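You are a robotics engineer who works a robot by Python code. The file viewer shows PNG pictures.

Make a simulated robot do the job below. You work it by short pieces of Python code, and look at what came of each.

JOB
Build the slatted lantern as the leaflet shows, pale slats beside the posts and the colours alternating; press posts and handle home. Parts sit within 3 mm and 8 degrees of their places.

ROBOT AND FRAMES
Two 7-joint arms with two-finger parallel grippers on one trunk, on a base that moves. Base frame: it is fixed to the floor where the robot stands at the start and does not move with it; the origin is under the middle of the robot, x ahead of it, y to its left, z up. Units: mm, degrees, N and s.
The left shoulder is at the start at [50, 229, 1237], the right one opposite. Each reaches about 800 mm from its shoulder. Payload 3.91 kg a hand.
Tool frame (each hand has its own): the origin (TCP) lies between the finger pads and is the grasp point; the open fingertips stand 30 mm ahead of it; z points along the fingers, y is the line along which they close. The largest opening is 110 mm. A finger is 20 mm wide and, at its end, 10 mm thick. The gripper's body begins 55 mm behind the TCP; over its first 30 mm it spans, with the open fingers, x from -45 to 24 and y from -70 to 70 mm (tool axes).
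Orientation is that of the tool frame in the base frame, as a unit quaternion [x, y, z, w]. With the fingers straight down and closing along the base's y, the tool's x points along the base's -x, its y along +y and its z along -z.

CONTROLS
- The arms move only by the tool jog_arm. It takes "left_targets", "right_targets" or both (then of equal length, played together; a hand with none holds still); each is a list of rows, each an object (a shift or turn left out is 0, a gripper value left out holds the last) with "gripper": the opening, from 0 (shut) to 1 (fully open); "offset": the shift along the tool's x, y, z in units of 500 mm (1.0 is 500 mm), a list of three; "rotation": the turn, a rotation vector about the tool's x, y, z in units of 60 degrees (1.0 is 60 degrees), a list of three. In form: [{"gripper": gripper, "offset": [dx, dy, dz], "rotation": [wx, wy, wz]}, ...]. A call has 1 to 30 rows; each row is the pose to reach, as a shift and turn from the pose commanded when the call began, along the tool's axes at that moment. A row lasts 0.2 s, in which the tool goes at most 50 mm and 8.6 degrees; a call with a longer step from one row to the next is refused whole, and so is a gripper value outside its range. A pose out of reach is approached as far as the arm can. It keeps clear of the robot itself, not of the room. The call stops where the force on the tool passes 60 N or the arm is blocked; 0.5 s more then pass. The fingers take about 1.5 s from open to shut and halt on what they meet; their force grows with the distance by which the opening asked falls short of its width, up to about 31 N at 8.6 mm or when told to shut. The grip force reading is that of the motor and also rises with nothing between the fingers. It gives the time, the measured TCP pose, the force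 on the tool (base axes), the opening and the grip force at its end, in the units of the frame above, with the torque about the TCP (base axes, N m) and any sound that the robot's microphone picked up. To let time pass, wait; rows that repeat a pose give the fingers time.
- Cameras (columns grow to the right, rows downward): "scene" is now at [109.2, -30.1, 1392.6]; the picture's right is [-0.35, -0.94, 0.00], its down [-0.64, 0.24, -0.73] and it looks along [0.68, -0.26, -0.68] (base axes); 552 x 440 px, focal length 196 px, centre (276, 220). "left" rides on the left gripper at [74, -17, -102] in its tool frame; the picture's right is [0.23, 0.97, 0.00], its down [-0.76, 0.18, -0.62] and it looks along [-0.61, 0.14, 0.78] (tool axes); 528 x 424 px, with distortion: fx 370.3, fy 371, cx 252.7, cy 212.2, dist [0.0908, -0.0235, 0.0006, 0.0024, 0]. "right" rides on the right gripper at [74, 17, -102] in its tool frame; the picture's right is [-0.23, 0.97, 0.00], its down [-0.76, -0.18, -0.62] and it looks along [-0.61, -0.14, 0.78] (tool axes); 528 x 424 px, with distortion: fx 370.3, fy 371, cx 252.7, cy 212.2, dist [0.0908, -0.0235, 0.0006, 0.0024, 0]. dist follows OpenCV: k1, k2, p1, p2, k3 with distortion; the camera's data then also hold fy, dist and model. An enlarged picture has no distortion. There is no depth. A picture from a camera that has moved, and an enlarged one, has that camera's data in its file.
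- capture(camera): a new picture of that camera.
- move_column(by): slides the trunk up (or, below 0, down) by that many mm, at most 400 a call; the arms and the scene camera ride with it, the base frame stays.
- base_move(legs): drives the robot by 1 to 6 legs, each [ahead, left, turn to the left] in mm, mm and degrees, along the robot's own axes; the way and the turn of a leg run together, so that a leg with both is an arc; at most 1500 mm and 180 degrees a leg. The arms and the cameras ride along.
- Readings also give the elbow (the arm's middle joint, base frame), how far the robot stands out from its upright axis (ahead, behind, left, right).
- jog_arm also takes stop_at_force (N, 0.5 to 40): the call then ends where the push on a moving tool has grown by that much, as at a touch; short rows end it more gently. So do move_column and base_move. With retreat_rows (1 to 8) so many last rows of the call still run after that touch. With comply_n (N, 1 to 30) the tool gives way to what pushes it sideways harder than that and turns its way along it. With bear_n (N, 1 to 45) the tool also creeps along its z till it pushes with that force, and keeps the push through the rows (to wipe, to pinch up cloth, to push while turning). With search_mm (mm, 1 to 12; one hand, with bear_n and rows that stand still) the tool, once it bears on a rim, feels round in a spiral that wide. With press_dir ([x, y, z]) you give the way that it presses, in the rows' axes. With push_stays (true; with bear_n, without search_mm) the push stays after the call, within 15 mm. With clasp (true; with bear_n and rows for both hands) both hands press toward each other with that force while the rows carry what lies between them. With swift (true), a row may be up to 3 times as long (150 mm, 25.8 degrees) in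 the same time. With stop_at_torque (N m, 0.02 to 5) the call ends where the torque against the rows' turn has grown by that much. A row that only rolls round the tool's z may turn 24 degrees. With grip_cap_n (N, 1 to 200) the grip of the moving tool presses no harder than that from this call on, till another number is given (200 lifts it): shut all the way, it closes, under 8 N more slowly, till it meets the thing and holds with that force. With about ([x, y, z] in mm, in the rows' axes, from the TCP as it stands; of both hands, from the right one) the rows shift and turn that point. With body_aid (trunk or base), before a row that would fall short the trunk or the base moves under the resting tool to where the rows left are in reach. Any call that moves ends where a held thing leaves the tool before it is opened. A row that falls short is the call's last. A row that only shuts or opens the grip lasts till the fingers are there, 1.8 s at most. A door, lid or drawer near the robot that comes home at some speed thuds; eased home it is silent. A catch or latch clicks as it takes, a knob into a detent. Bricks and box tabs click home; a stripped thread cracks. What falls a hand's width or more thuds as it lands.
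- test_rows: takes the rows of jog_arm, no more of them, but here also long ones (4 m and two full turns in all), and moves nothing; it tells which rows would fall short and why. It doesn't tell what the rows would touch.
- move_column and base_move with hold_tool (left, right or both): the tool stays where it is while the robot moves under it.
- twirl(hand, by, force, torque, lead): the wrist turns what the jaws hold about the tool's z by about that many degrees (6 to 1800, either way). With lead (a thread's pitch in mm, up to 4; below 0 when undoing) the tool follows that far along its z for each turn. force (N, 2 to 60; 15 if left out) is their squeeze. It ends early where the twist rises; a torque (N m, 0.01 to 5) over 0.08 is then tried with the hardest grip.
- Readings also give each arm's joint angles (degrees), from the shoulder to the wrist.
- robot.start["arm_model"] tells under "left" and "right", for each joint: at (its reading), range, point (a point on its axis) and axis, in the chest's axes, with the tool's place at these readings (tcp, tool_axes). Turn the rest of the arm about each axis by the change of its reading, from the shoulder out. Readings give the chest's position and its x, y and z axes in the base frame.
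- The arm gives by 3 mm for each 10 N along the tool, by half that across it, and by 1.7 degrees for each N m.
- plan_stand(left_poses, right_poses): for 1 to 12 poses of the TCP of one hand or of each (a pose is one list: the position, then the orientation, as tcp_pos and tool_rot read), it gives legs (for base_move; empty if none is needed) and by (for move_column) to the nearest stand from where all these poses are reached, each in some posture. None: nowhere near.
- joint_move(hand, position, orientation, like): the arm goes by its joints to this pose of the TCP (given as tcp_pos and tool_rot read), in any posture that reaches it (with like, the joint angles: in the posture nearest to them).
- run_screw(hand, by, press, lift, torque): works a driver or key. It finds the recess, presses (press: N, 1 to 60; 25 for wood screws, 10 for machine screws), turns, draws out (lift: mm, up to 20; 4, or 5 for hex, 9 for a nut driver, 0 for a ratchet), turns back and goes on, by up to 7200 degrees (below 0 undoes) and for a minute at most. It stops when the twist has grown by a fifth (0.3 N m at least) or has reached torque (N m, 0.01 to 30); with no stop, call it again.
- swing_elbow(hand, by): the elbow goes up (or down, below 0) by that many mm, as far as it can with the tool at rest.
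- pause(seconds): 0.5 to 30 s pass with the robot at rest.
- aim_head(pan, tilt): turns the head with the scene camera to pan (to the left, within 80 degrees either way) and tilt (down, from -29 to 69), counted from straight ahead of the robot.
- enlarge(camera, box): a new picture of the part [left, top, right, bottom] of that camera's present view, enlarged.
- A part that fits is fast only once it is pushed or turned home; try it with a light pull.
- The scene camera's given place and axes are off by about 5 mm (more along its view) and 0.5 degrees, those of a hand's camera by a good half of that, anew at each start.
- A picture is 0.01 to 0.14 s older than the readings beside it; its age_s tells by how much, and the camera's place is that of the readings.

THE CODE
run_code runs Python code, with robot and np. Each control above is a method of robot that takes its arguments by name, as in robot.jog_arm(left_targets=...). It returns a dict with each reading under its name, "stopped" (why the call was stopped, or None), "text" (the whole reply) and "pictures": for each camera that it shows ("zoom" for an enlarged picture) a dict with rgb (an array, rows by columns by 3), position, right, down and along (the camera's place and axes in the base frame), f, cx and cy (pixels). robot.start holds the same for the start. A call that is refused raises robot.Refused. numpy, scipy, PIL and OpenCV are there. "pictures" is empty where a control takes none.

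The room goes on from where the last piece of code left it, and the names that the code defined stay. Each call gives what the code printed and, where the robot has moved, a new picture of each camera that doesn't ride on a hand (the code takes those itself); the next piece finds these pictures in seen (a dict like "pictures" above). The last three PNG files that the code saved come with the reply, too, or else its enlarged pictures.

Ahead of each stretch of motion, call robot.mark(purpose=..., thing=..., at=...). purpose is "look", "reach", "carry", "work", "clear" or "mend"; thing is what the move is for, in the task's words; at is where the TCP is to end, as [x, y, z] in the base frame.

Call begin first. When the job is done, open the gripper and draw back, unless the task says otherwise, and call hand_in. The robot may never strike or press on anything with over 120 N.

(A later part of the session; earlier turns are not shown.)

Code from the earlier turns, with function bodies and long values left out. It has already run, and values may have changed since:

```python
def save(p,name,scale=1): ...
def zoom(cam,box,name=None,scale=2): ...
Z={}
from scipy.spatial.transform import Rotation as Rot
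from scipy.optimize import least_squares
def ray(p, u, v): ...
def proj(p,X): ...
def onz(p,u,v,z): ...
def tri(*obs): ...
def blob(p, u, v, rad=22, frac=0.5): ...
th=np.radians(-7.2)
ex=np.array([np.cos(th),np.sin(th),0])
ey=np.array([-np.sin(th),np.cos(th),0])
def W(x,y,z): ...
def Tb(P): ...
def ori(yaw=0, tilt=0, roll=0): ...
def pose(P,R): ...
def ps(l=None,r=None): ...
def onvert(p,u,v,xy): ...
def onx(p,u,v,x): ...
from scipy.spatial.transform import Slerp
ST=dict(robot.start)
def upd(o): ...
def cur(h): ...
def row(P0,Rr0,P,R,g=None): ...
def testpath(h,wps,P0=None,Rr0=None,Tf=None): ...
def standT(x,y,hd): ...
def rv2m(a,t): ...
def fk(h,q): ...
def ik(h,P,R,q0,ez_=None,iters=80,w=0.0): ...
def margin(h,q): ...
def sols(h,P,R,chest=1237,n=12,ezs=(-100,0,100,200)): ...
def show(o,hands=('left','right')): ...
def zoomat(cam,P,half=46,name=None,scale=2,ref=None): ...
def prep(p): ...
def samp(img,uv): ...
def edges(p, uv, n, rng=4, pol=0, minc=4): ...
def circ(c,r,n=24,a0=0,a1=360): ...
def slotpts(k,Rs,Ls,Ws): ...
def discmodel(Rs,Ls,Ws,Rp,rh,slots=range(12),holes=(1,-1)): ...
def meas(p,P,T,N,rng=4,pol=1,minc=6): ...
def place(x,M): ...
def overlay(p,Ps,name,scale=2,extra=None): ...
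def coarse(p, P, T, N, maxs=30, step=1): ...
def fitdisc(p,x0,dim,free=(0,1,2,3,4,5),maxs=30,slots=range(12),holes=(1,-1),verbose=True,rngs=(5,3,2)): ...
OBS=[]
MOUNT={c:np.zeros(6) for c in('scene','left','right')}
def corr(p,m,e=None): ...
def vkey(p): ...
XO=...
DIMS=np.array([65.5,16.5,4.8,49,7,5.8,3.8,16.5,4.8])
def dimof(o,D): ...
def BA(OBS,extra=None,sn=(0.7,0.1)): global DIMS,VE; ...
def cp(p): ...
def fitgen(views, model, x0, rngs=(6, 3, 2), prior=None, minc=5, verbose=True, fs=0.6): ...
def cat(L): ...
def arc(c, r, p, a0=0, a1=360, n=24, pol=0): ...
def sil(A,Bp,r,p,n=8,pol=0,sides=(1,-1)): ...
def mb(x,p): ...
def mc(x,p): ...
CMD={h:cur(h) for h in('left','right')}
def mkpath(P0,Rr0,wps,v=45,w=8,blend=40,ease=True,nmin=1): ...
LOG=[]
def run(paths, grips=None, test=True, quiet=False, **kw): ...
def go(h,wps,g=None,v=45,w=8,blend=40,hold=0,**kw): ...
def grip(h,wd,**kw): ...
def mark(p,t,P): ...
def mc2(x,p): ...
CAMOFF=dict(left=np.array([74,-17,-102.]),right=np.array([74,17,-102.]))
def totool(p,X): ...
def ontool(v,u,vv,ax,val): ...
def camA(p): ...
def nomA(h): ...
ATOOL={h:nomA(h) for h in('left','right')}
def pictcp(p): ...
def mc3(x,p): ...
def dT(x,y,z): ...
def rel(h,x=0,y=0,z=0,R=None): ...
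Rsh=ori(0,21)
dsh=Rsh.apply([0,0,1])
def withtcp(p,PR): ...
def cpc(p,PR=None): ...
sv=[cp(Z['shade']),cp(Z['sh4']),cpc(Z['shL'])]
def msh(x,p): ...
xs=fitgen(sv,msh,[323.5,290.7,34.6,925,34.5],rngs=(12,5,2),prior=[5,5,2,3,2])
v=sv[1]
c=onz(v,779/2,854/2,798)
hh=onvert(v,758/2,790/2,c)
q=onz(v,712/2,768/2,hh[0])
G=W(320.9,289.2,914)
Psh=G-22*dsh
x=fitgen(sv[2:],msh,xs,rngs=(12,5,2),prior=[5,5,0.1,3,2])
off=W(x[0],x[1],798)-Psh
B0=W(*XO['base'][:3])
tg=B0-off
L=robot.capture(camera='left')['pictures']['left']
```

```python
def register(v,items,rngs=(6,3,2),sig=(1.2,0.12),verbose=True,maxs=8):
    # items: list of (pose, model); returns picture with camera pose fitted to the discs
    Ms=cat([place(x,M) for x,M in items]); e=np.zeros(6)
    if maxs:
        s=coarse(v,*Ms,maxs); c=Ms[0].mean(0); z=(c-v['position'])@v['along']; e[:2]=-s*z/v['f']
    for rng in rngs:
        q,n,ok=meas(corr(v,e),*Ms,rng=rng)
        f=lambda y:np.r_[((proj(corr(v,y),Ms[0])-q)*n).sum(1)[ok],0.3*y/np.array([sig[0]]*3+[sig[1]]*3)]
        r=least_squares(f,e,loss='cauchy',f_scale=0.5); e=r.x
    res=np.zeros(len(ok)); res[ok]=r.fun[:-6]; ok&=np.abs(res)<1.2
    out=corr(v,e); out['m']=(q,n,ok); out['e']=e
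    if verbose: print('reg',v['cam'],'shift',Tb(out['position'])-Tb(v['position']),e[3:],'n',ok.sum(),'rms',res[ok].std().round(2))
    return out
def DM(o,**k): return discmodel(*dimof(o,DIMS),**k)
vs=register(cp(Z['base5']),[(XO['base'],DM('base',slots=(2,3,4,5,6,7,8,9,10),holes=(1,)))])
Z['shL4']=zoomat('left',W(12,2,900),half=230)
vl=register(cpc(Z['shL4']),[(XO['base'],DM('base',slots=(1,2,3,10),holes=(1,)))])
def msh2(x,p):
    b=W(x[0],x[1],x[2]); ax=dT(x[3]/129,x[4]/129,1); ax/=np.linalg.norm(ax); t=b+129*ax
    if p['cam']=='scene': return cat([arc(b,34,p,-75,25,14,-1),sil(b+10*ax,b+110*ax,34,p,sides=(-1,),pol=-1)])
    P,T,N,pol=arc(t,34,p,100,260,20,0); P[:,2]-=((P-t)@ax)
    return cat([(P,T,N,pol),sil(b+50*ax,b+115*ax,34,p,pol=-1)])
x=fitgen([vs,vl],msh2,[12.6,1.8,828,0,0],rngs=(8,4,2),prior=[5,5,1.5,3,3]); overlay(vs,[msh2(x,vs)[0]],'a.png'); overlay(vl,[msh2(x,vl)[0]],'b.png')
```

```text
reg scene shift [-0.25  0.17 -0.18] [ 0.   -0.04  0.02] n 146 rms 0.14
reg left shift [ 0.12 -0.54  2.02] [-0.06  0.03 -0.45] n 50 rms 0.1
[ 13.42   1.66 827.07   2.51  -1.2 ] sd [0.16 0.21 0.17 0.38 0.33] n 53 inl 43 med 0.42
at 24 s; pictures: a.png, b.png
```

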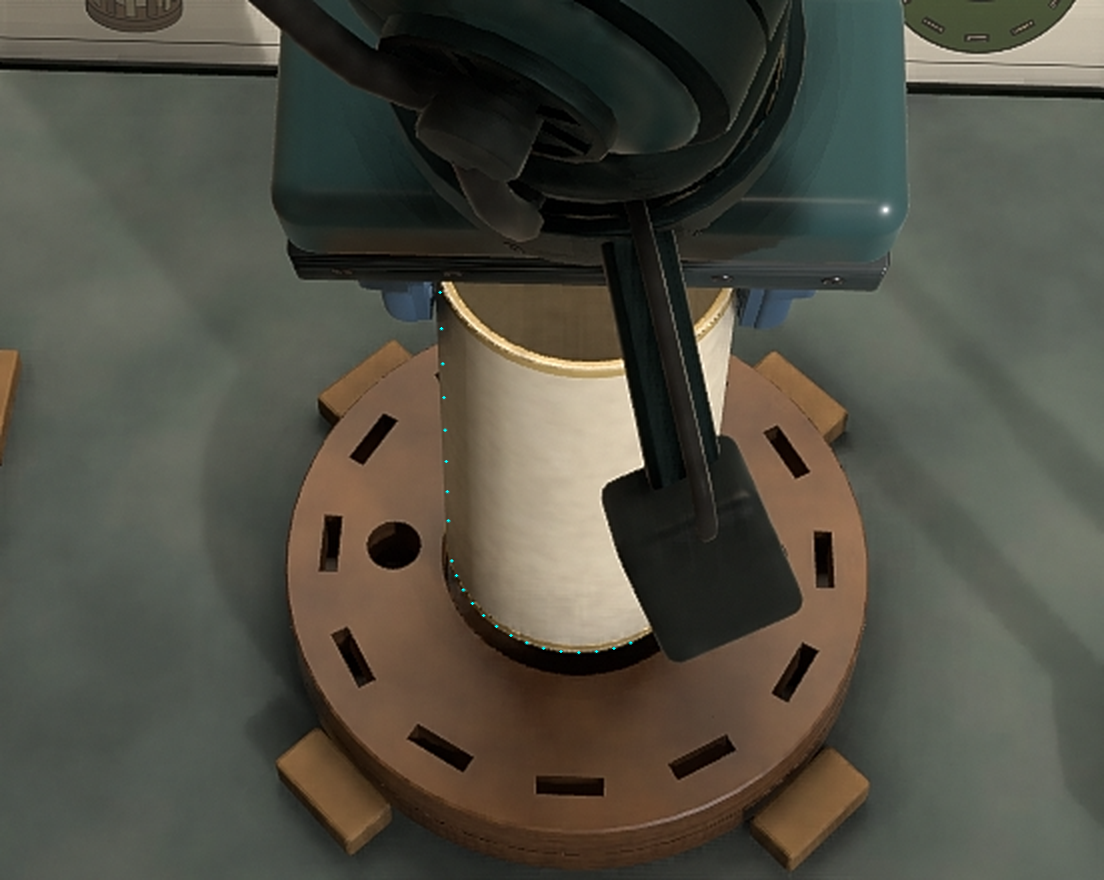

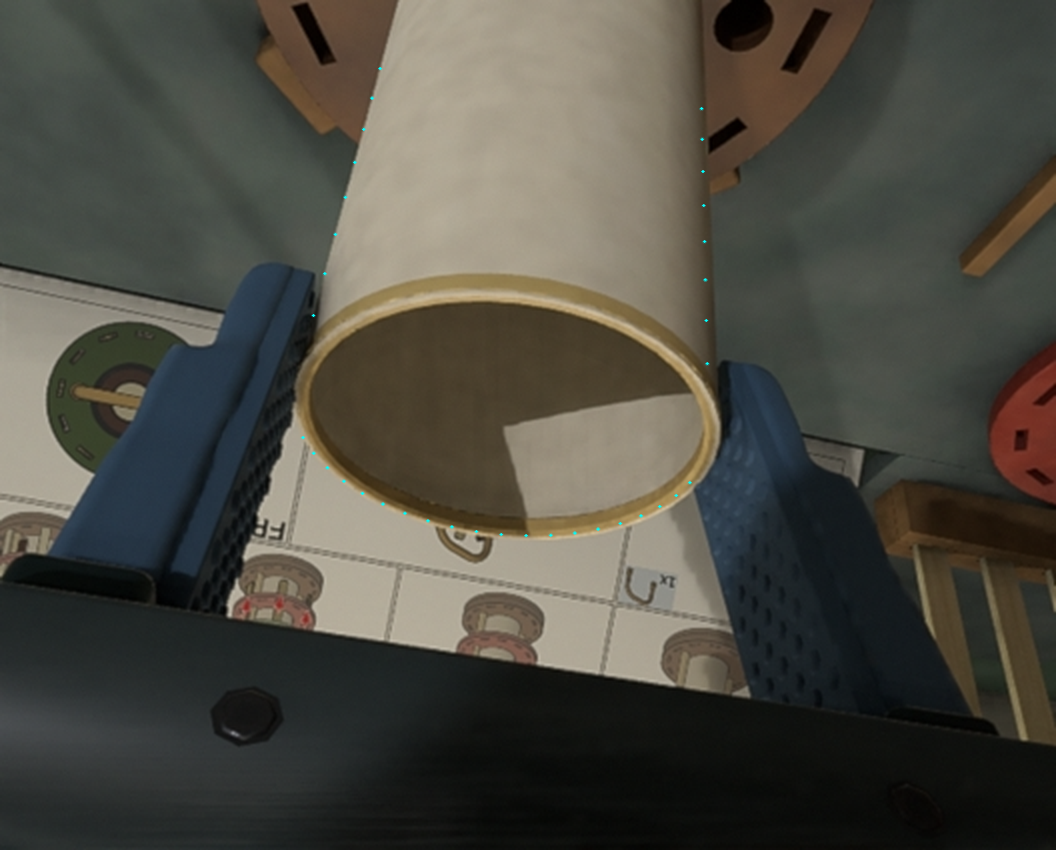

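```python
OBS.append(('shL4','base',vl['m']))
c0=CMD['left']
o=go('left',[rel('left',-0.3,0,-4),rel('left',-0.3,0,-22)],v=4.5,blend=2,stop_at_force=3)
Z['base6']=zoomat('scene',W(12,2,850),name='b.png')
```

```text
t=25.8 stopped=stopped in row 4 (left hand): the force on the tool changed by as much as was asked; the commanded pose now lies on the row's line, as far along as the tool got
 left: T[  5.17   2.97 956.3 ] F[ 0.5 -0.9  0.2] Tq[-0.01  0.03  0.  ] w=67.9 g=11.2 q=[ 101.   20. -121.  116. -116.   68.  -67.] el=[ -25.  260. 1280.]
 | left joints allow a turn about the tool's z of: [120.0, -290.0] | stopped in row 4 (left hand): the force on the tool changed by as much as was asked; the commanded pose now lies on the row's line, as far along as the tool got
at 26 s; pictures: scene, b.png
```

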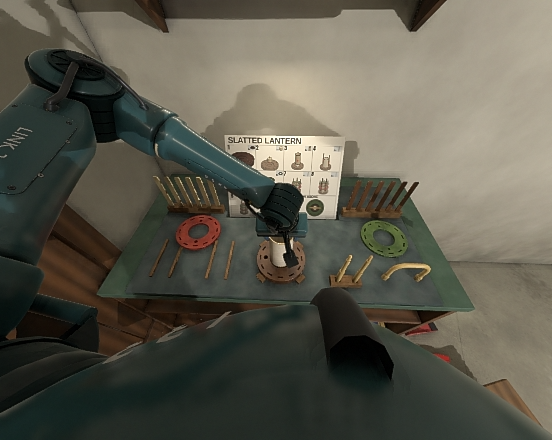

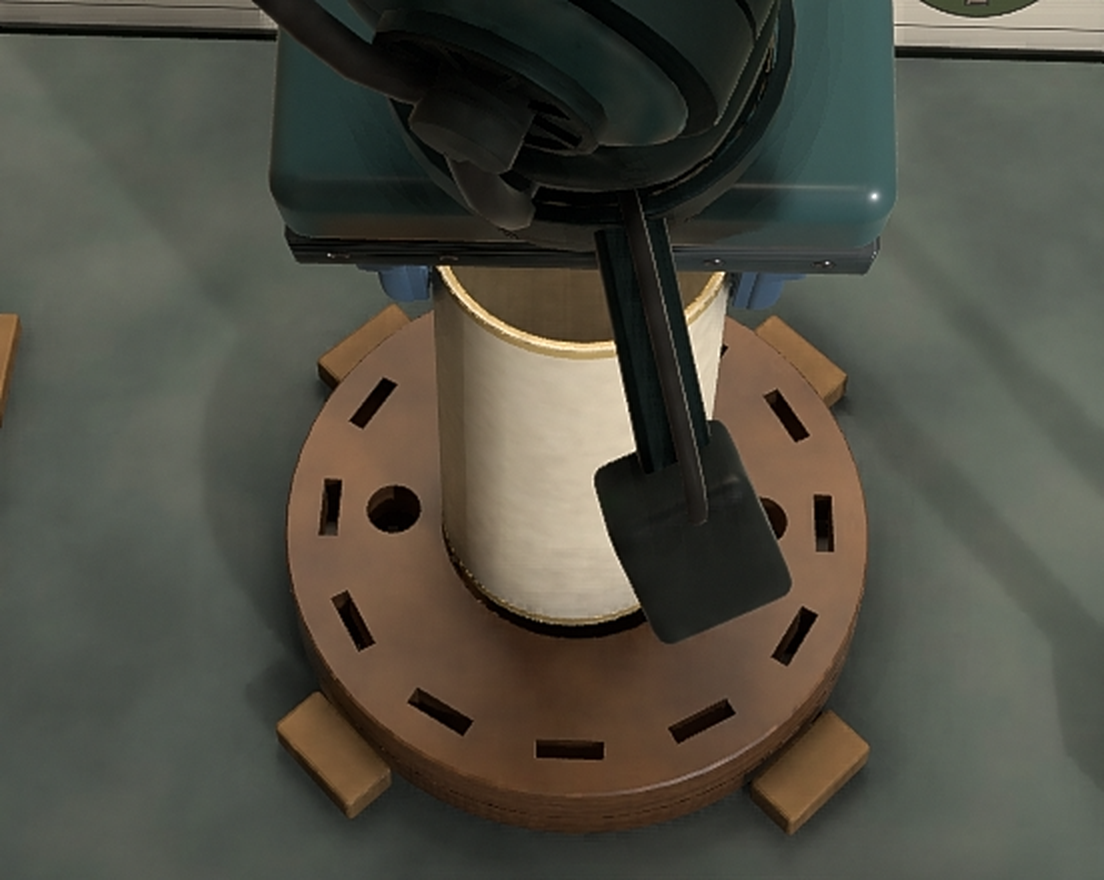

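```python
vs=register(cp(Z['base6']),[(XO['base'],DM('base',slots=(2,3,4,5,6,7,8,9,10),holes=(1,)))])
z=zoom('scene',[268,250,296,272],'a.png')
def mbot(x,p):
    b=W(x[0],x[1],820.3); return cat([arc(b,34,p,-70,25,20,-1)])
x=fitgen([vs],mbot,[13.5,2],rngs=(5,3,2)); overlay(vs,[mbot(x,vs)[0]],'b.png',3)
Z['shL5']=zoomat('left',W(12,2,900),half=230)
vl=register(cpc(Z['shL5']),[(XO['base'],DM('base',slots=(1,2,3,10),holes=(1,)))])
print(Tb(vl['position']), Tb(cpc(Z['shL4'],c0)['position'])+[0.12,-0.54,2.02])
```

```text
reg scene shift [-0.26  0.36 -0.33] [ 0.01 -0.02  0.01] n 146 rms 0.14
[14.18  2.93] sd [0.09 0.18] n 20 inl 19 med 0.15
reg left shift [ 0.29 -1.81  3.04] [-0.01 -0.01 -0.22] n 57 rms 0.12
[-103.31  -17.58 1029.25] [-103.37  -18.29 1036.59]
at 26 s; pictures: a.png, b.png
```

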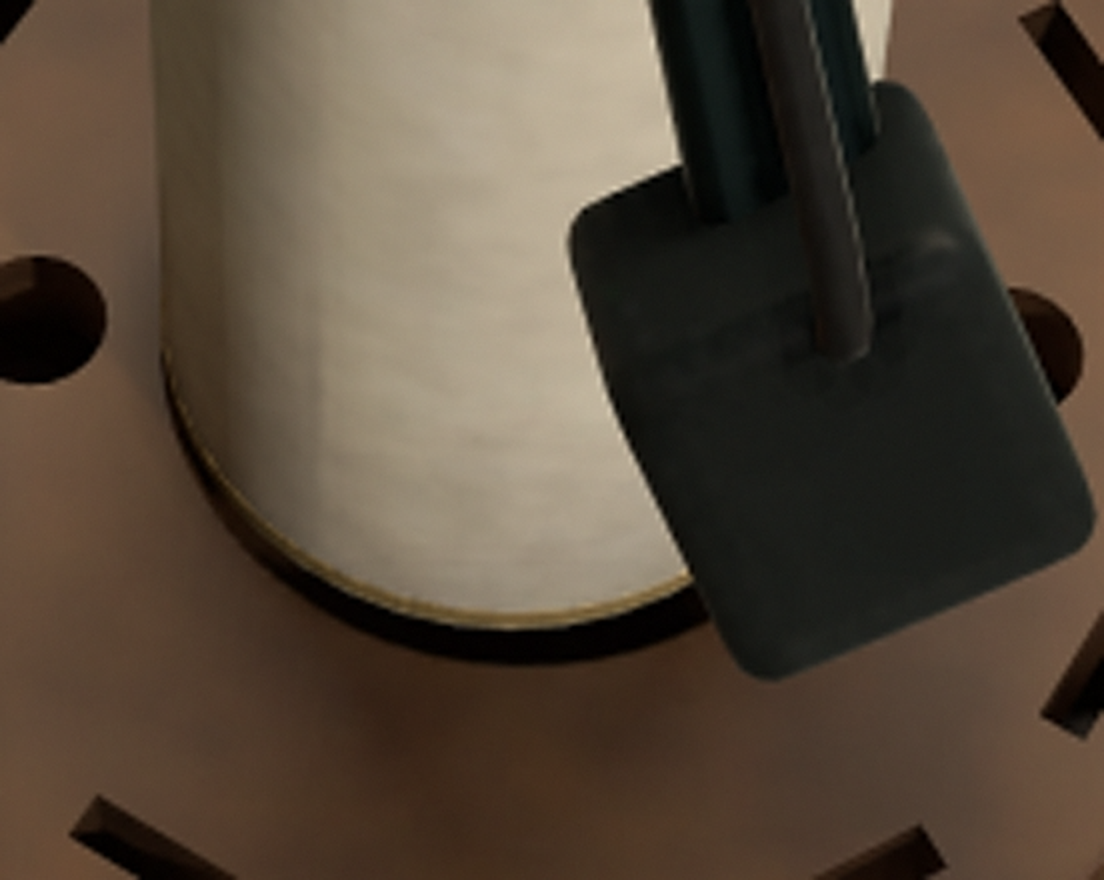

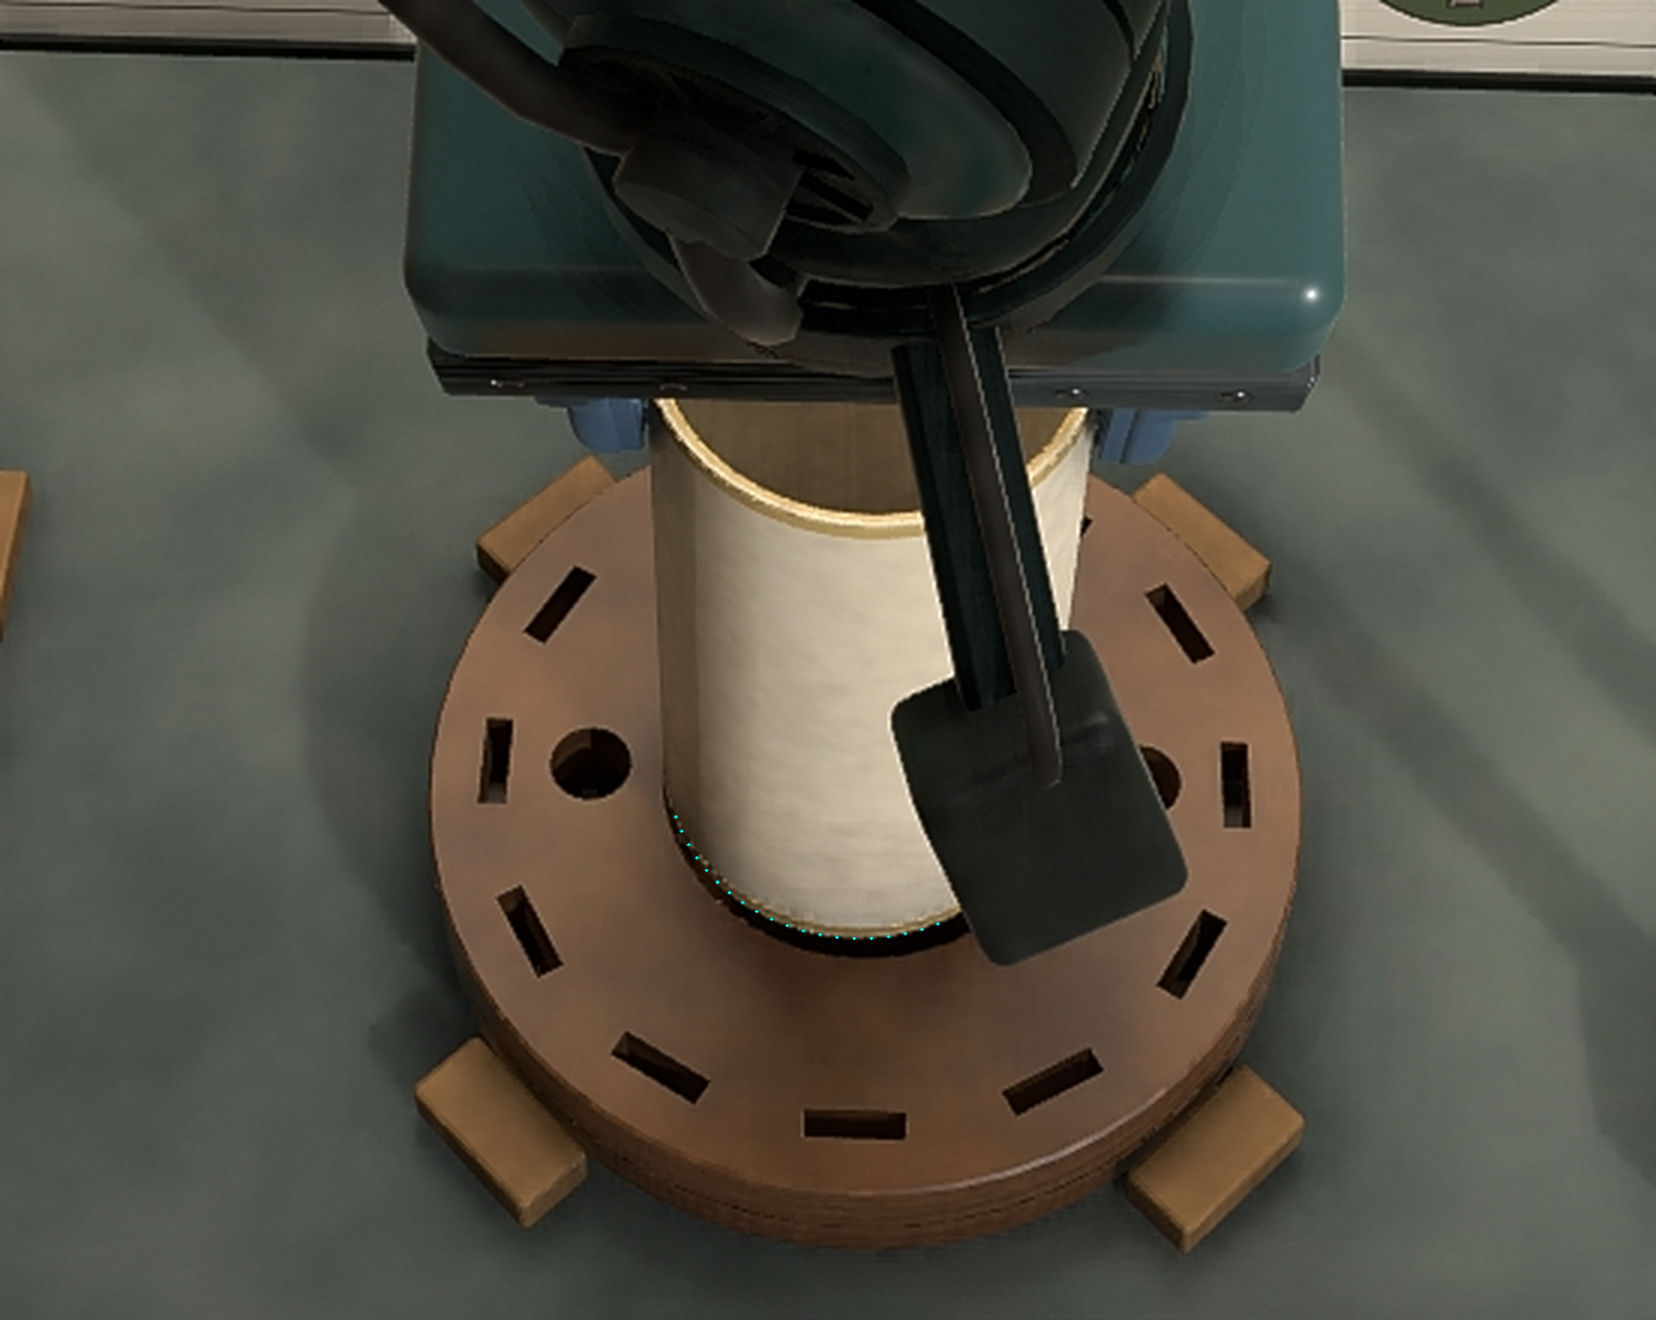

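```python
def run(paths,grips=None,test=True,quiet=False,**kw):
    n=max(len(p) for p in paths.values()); args={}; grips=grips or {}
    for h,p in paths.items():
        p=list(p)+[p[-1]]*(n-len(p)); g=grips.get(h)
        g=[g]*n if not isinstance(g,(list,tuple)) else (list(g)+[g[-1]]*n)[:n]
        args[h+'_targets']=[row(*CMD[h],P,R,None if gg is None else gg/110) for (P,R),gg in zip(p,g)]
    if test:
        t=robot.test_rows(**args)['text']
        if 'every row is in reach' not in t: raise RuntimeError(t)
    o=upd(robot.jog_arm(**args,**kw))
    for h,p in paths.items():
        m=cur(h)
        if 'comply_n' in kw or 'search_mm' in kw: CMD[h]=m
        elif 'bear_n' in kw:
            P,R=p[-1]; d=R.apply(kw.get('press_dir',[0,0,1])); CMD[h]=(P+d*((m[0]-P)@d),R)
        elif o['stopped']:
            Q=[CMD[h]]+list(p); best=None
            for i in range(len(Q)-1):
                a,b=Q[i][0],Q[i+1][0]; t=np.clip((m[0]-a)@(b-a)/max((b-a)@(b-a),1e-9),0,1); X=a+t*(b-a); d=np.linalg.norm(X-m[0])
                if best is None or d<best[0]: best=(d,X,Slerp([0,1],Rot.concatenate([Q[i][1],Q[i+1][1]]))(t))
            CMD[h]=(best[1],best[2]) if best[0]<4 else m
        else:
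            CMD[h]=p[-1]; e=m[0]-p[-1][0]; er=(m[1]*p[-1][1].inv()).as_rotvec(degrees=True); LOG.append((h,e,er))
            if not quiet: print(' err',h,np.array([e@ex,e@ey,e[2]]),er)
    if not quiet: show(o,tuple(paths))
    extra=[l for l in o['text'].split('\n') if not any(l.startswith(k) for k in('time','left_','right_','trunk','robot x','stands','chest','head','stopped in','left joints','right joints'))]
    if extra: print(' |',' | '.join(extra))
    return o
CMD['left']=(c0[0]+dT(-0.3,0,-7.5),Rsh)
mark('mend','shade',CMD['left'][0]+dT(-1.6,-1.2,-9))
p=[rel('left',-1.7,-1.3,0.7),rel('left',-1.7,-1.3,-1.5)]+[rel('left',-1.7,-1.3,-z) for z in(5,8,11,14)]
o=run({'left':p},stop_at_force=3)
Z['base7']=zoomat('scene',W(12,2,850),name='b.png')
```

```text
t=27.0 stopped=stopped in row 4 (left hand): the force on the tool changed by as much as was asked; the commanded pose now lies on the row's line, as far along as the tool got
 left: T[  3.04  -0.93 957.2 ] F[-0.3  1.4  0. ] Tq[0.01 0.01 0.  ] w=67.9 g=11.4 q=[ 100.   20. -121.  116. -116.   68.  -66.] el=[ -24.  257. 1279.]
at 27 s; pictures: scene, b.png
```

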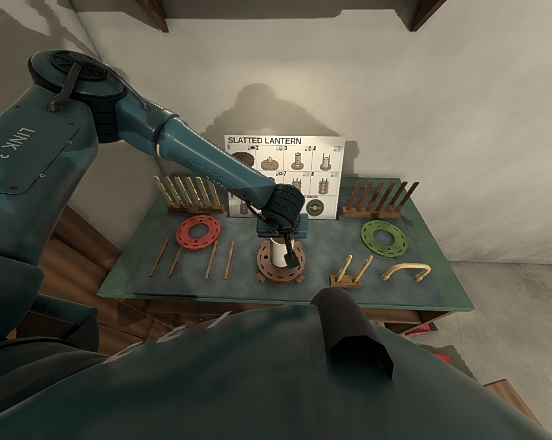

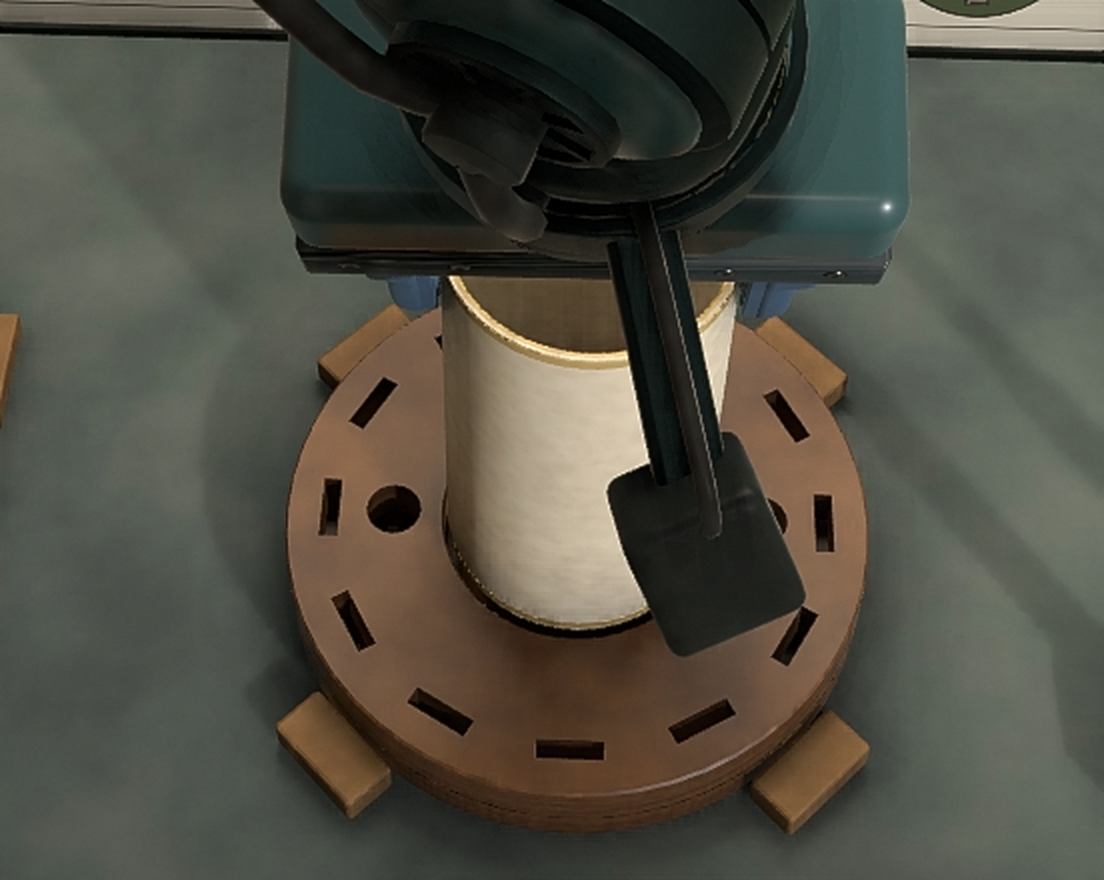

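```python
vs=register(cp(Z['base7']),[(XO['base'],DM('base',slots=(2,3,4,5,6,7,8,9,10),holes=(1,)))])
z=zoom('scene',[268,250,296,272],'a.png')
x=fitgen([vs],mbot,[12.5,1],rngs=(5,3,2)); overlay(vs,[mbot(x,vs)[0],circ(W(*XO['base'][:3]),35.9,60)[0]],'b.png',3)
Z['shL6']=zoomat('left',W(12,2,900),half=230)
vl=register(cpc(Z['shL6']),[(XO['base'],DM('base',slots=(1,2,3,10),holes=(1,)))])
print(Tb(vl['position']))
```

```text
reg scene shift [-0.16  0.38 -0.28] [-0.   -0.02  0.  ] n 146 rms 0.14
[13.03  1.39] sd [0.1  0.17] n 20 inl 20 med 0.2
reg left shift [ 0.24 -0.43  1.5 ] [-0.1   0.03 -0.47] n 58 rms 0.16
[-105.25  -19.48 1028.85]
at 27 s; pictures: a.png, b.png
```

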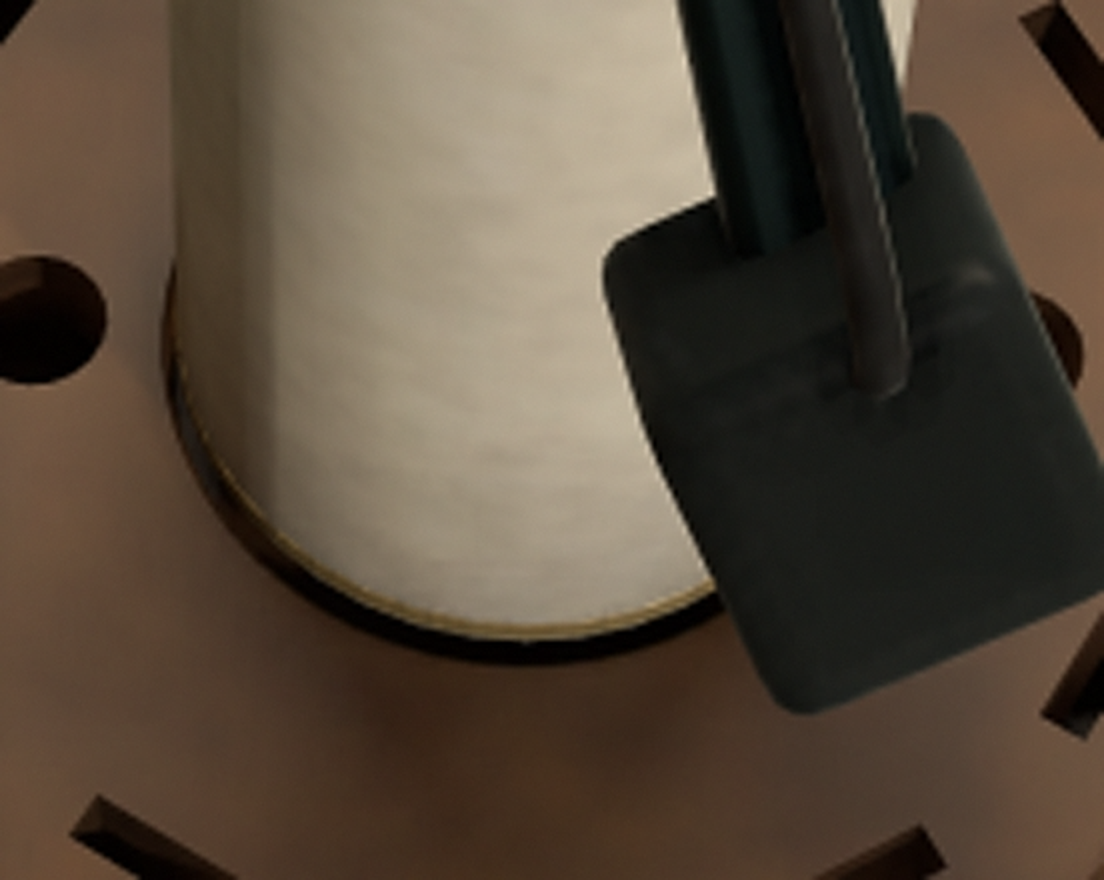

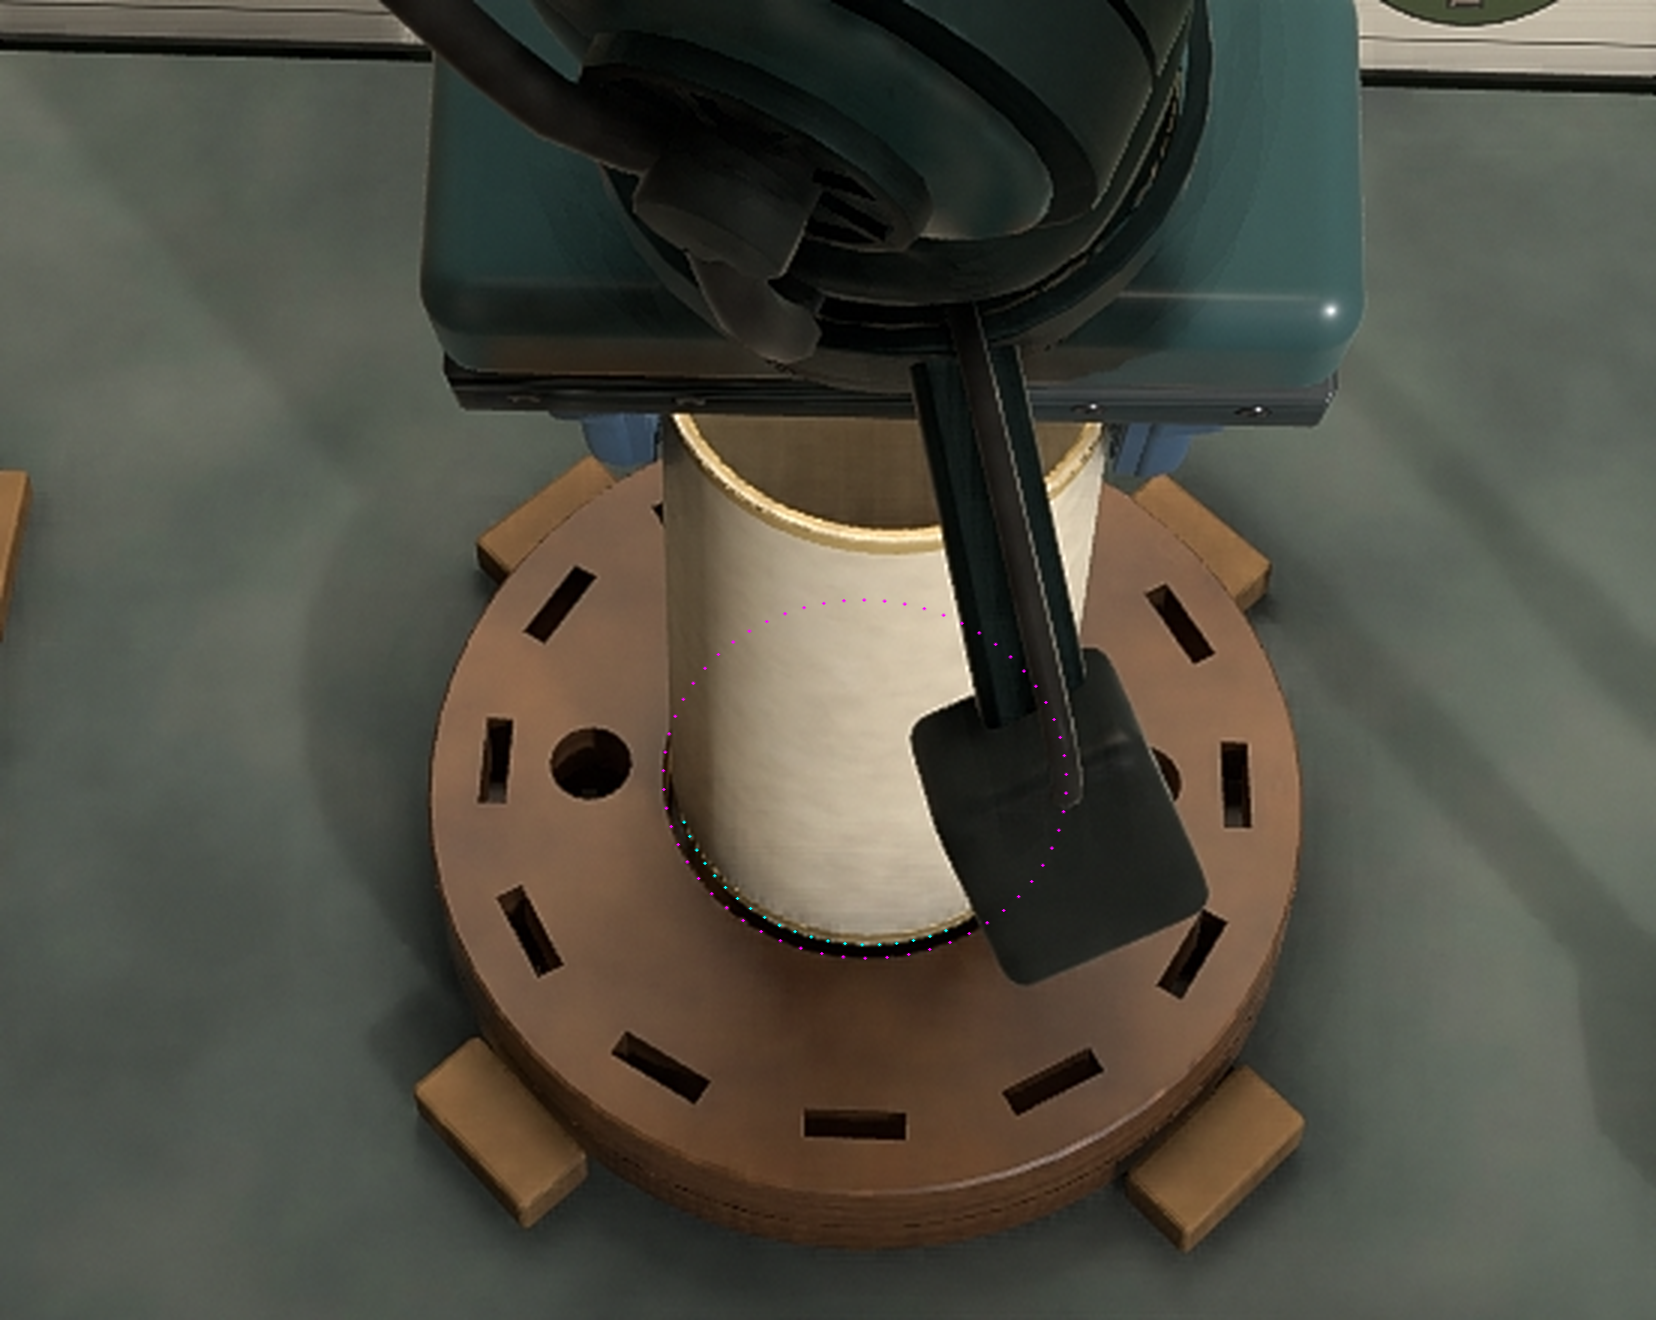

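```python
Z['shL7']=zoomat('left',W(12,2,900),half=140,name='a.png')
v7=corr(cpc(Z['shL7']),vl['e'])
def tcirc(t,ax,r,p,a0,a1,n,pol=0):
    P,T,N,pl=arc(t,r,p,a0,a1,n,pol); P[:,2]-=((P-t)@ax); return P,T,N,pl
def msh3(x,p):
    b=W(x[0],x[1],x[2]); ax=dT(x[3]/129,x[4]/129,1); ax/=np.linalg.norm(ax); t=b+x[5]*ax
    if p['cam']=='scene': return cat([tcirc(b,ax,34,p,-70,25,20,-1),sil(b+15*ax,b+100*ax,34,p,sides=(-1,),pol=0),sil(b+92*ax,b+118*ax,34,p,sides=(1,),pol=-1),tcirc(t,ax,31.3,p,-50,10,10,1)])
    return cat([tcirc(t,ax,34,p,110,250,20,0),sil(b+55*ax,b+105*ax,34,p,n=12,pol=0)])
x=fitgen([vs,v7],msh3,[13,1.4,820.5,0,0,129],rngs=(6,3,2),prior=[5,5,1.5,3,3,1]); overlay(vs,[msh3(x,vs)[0]],'b.png',2); overlay(v7,[msh3(x,v7)[0]],'c.png')
print((pictcp(Z['shL7'])[1]*Rsh.inv()).as_rotvec(degrees=True),(pictcp(Z['shL3'])[1]*Rsh.inv()).as_rotvec(degrees=True))
```

```text
code15:26: RuntimeWarning: invalid value encountered in sqrt
  N=c*d+sg*np.sqrt(1-c*c)*s; P=A+np.linspace(0,1,n)[:,None]*(Bp-A)+r*N
[ 12.74   1.62 821.43  -2.05  -2.07 128.12] sd [0.24 0.12 0.44 0.29 0.18 0.44] n 82 inl 73 med 0.29
[-0.3  -0.05  0.28] [-0.35 -0.2   0.21]
at 27 s; pictures: a.png, b.png, c.png
```

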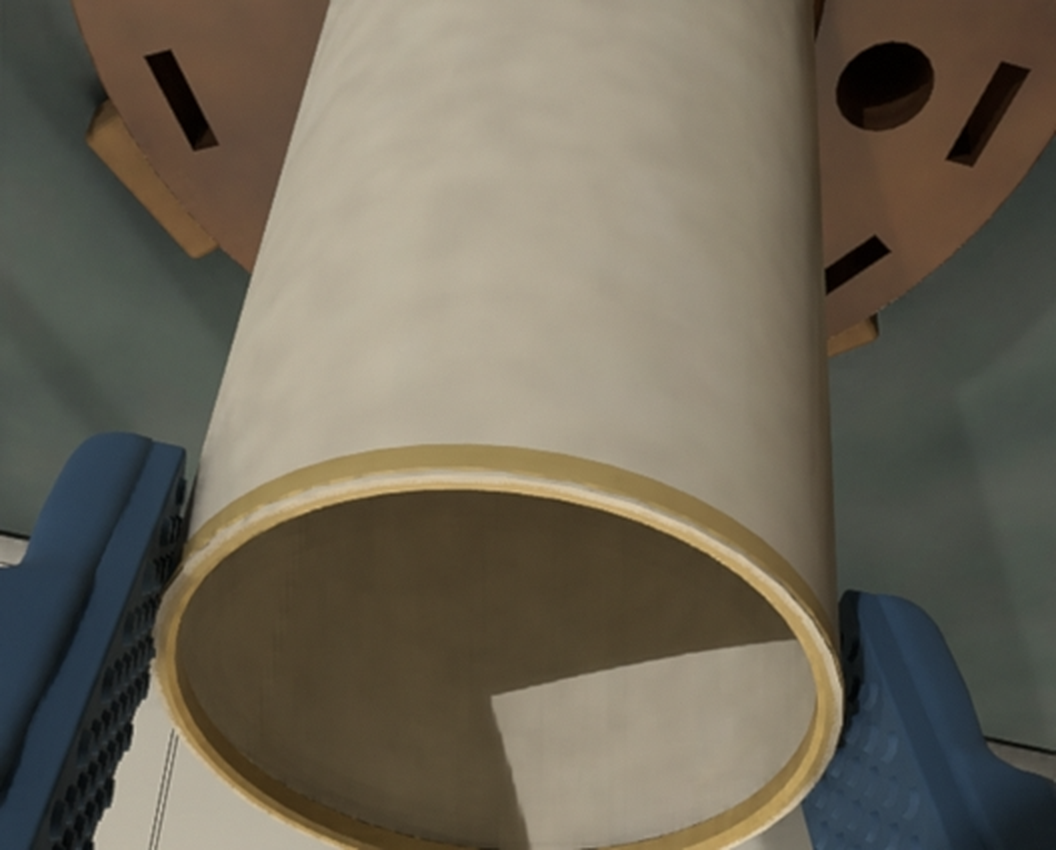

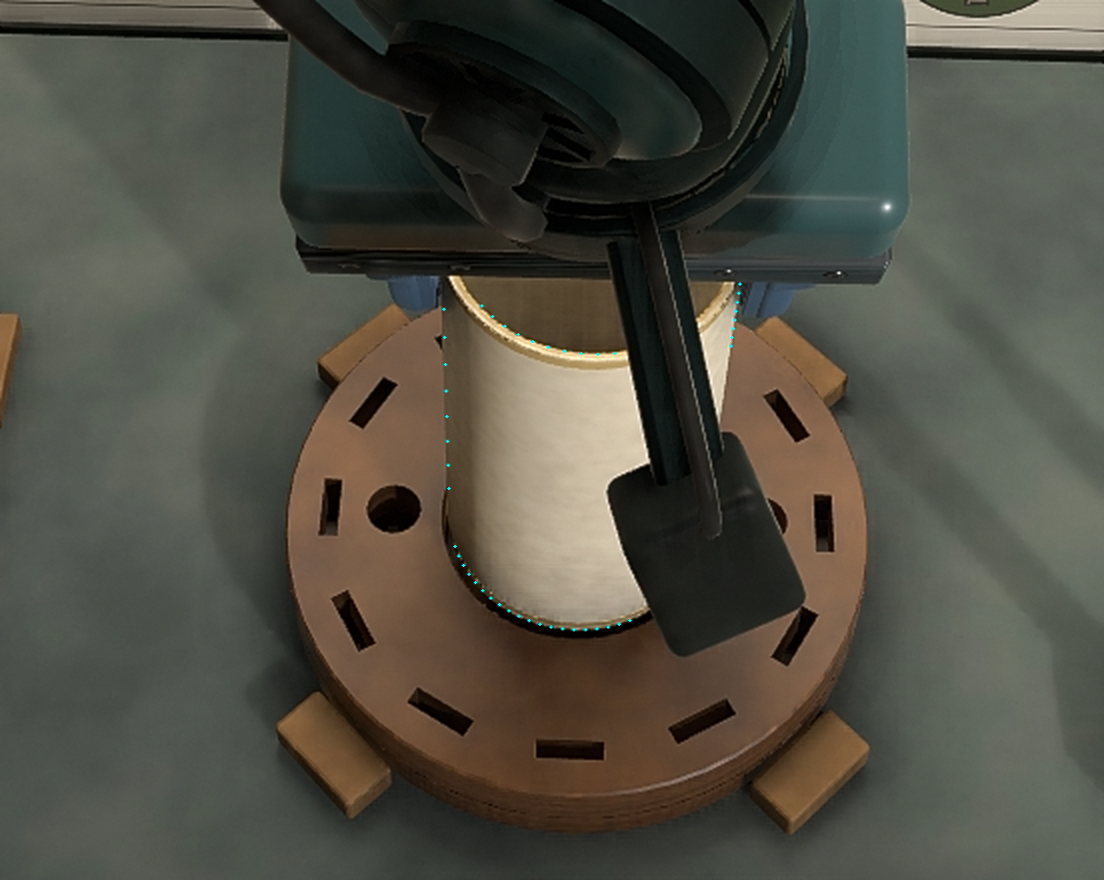

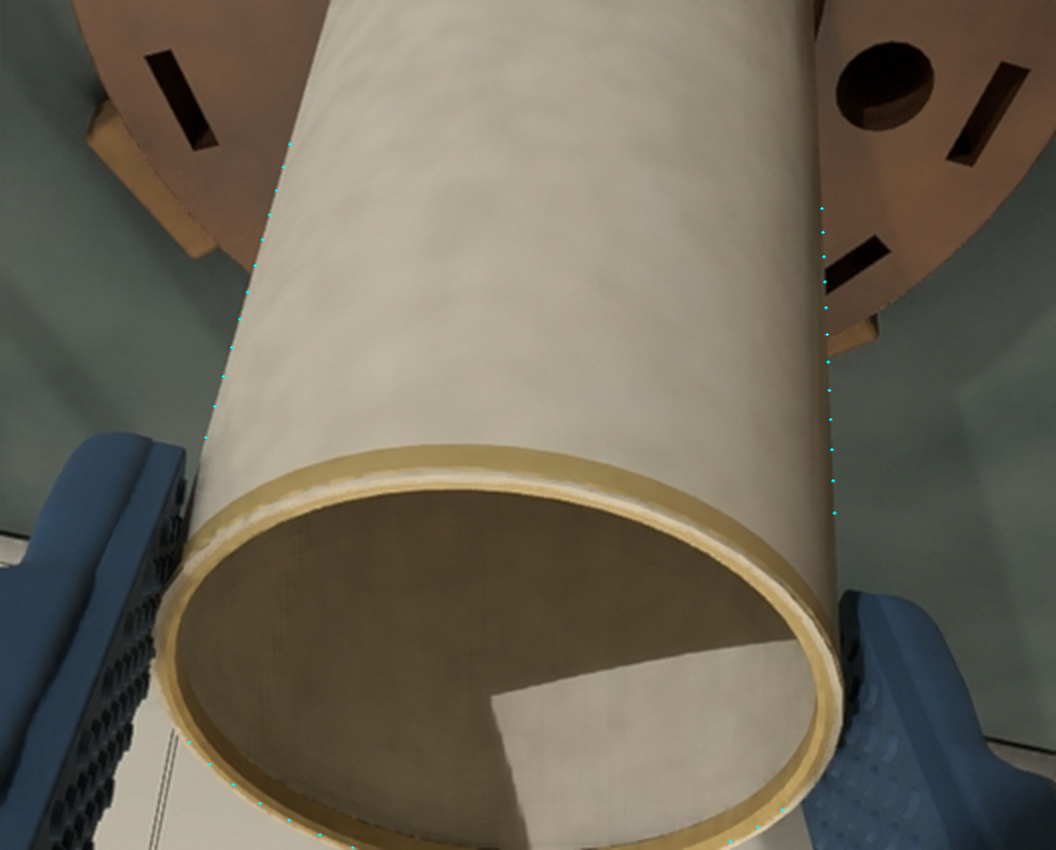

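```python
p=[rel('left',0.2,1.0,0.3),rel('left',0.2,1.0,-1.0)]+[rel('left',0.3,1.1,-z) for z in(3,5.5,8,11,14)]
o=run({'left':p},stop_at_force=4.5)
Z['base8']=zoomat('scene',W(12,2,850),name='b.png')
```

```text
t=28.4 stopped=stopped in row 4 (left hand): the force on the tool changed by as much as was asked; the commanded pose now lies on the row's line, as far along as the tool got
 left: T[  4.15   2.24 958.4 ] F[-0.8  0.5  0.7] Tq[ 0.01  0.06 -0.01] w=67.9 g=11.3 q=[ 100.   20. -121.  116. -116.   68.  -66.] el=[ -22.  263. 1281.]
at 28 s; pictures: scene, b.png
```

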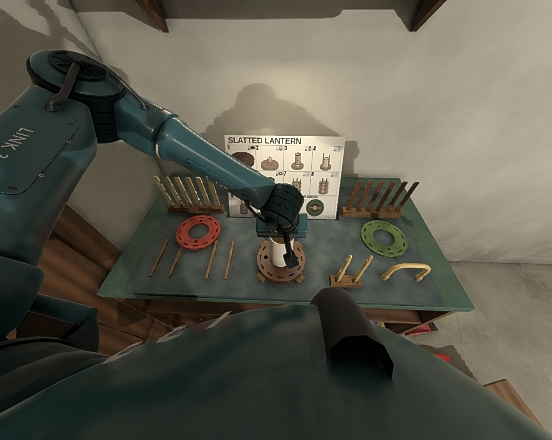

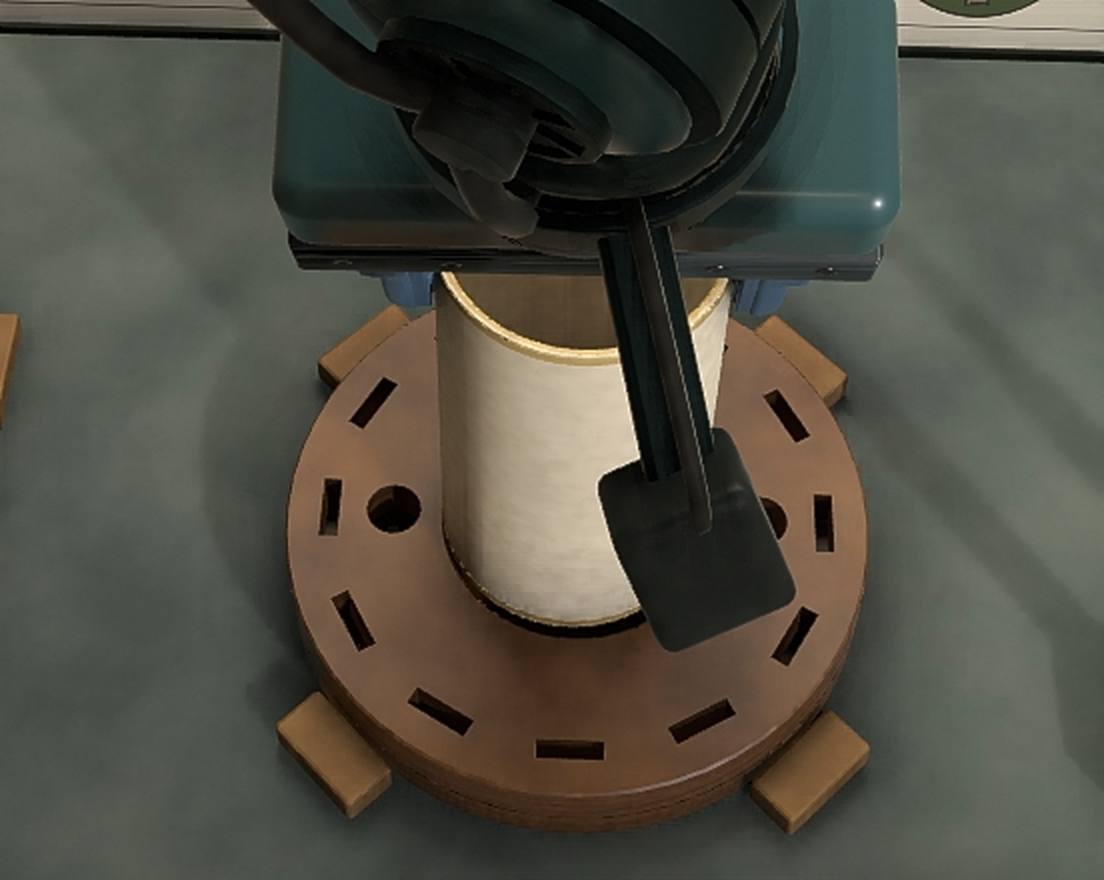

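```python
vs=register(cp(Z['base8']),[(XO['base'],DM('base',slots=(2,3,4,5,6,7,8,9,10),holes=(1,)))])
x=fitgen([vs],mbot,[13.5,2.5],rngs=(5,3,2))
Z['shL8']=zoomat('left',W(12,2,900),half=230); Z['shL9']=zoomat('left',W(12,2,900),half=140)
vl=register(cpc(Z['shL8']),[(XO['base'],DM('base',slots=(1,2,3,10),holes=(1,)))]); print(Tb(vl['position']))
v7=corr(cpc(Z['shL9']),vl['e'])
x=fitgen([vs,v7],msh3,[13,2.5,821,-1,-1,128],rngs=(6,3,2),prior=[5,5,1.5,3,3,1])
# in-hand silhouettes over time, in tool frame
def mtool(x,p):
    P,R=p['tcp']; Rr=R*Rsh.inv(); t=P+Rr.apply(dT(x[0],x[1],x[2])); ax=Rr.apply(dT(x[3]/129,x[4]/129,1)); ax/=np.linalg.norm(ax)
    Rm=Rot.align_vectors([ax],[[0,0,1]])[0]
    def tc(r,a0,a1,n,dz=0):
        Q,T,N=circ([0,0,dz],r,n,a0+np.degrees(th),a1+np.degrees(th)); return Rm.apply(Q)+t,Rm.apply(T),Rm.apply(N),np.zeros(n)
    return cat([tc(34,-60,60,16),tc(34,120,240,16,-3.6),sil(t-75*ax,t-25*ax,34,p,n=12)])
for k in ['shL2','shL3','shL4','shL5','shL6','shL8']:
    v=cpc(Z[k],(Psh,Rsh)); print(k,end=' '); x=fitgen([v],mtool,[7.5,1,-8.5,0,0],rngs=(5,3,2))
overlay(v,[mtool(x,v)[0]],'a.png')
```

```text
reg scene shift [-0.19  0.37 -0.26] [ 0.   -0.02  0.01] n 146 rms 0.14
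[13.78  2.72] sd [0.09 0.16] n 20 inl 20 med 0.1
reg left shift [ 0.69 -0.06  1.02] [-0.16  0.05 -0.42] n 58 rms 0.12
[-104.6   -18.1  1028.67]
[ 13.34   2.91 821.59  -1.83  -1.88 127.99] sd [0.21 0.11 0.39 0.25 0.17 0.39] n 81 inl 72 med 0.17
shL2 [ 7.4   1.83 -8.73  0.59 -0.57] sd [0.08 0.05 0.07 0.15 0.14] n 56 inl 55 med 0.08
shL3 [ 7.34  0.52 -8.52  0.61 -1.77] sd [0.08 0.05 0.08 0.15 0.14] n 55 inl 55 med 0.12
shL4 [ 7.97  0.65 -9.45  1.99 -1.59] sd [0.12 0.07 0.11 0.2  0.18] n 52 inl 50 med 0.17
shL5 [ 7.91  0.62 -9.4   1.34 -1.86] sd [0.12 0.07 0.11 0.2  0.18] n 53 inl 52 med 0.16
shL6 [ 7.72  0.57 -9.21 -0.03 -2.61] sd [0.11 0.07 0.1  0.19 0.18] n 54 inl 53 med 0.15
shL8 [ 7.77  0.6  -9.21  0.09 -2.32] sd [0.11 0.06 0.1  0.19 0.16] n 55 inl 53 med 0.13
at 28 s; pictures: a.png
```

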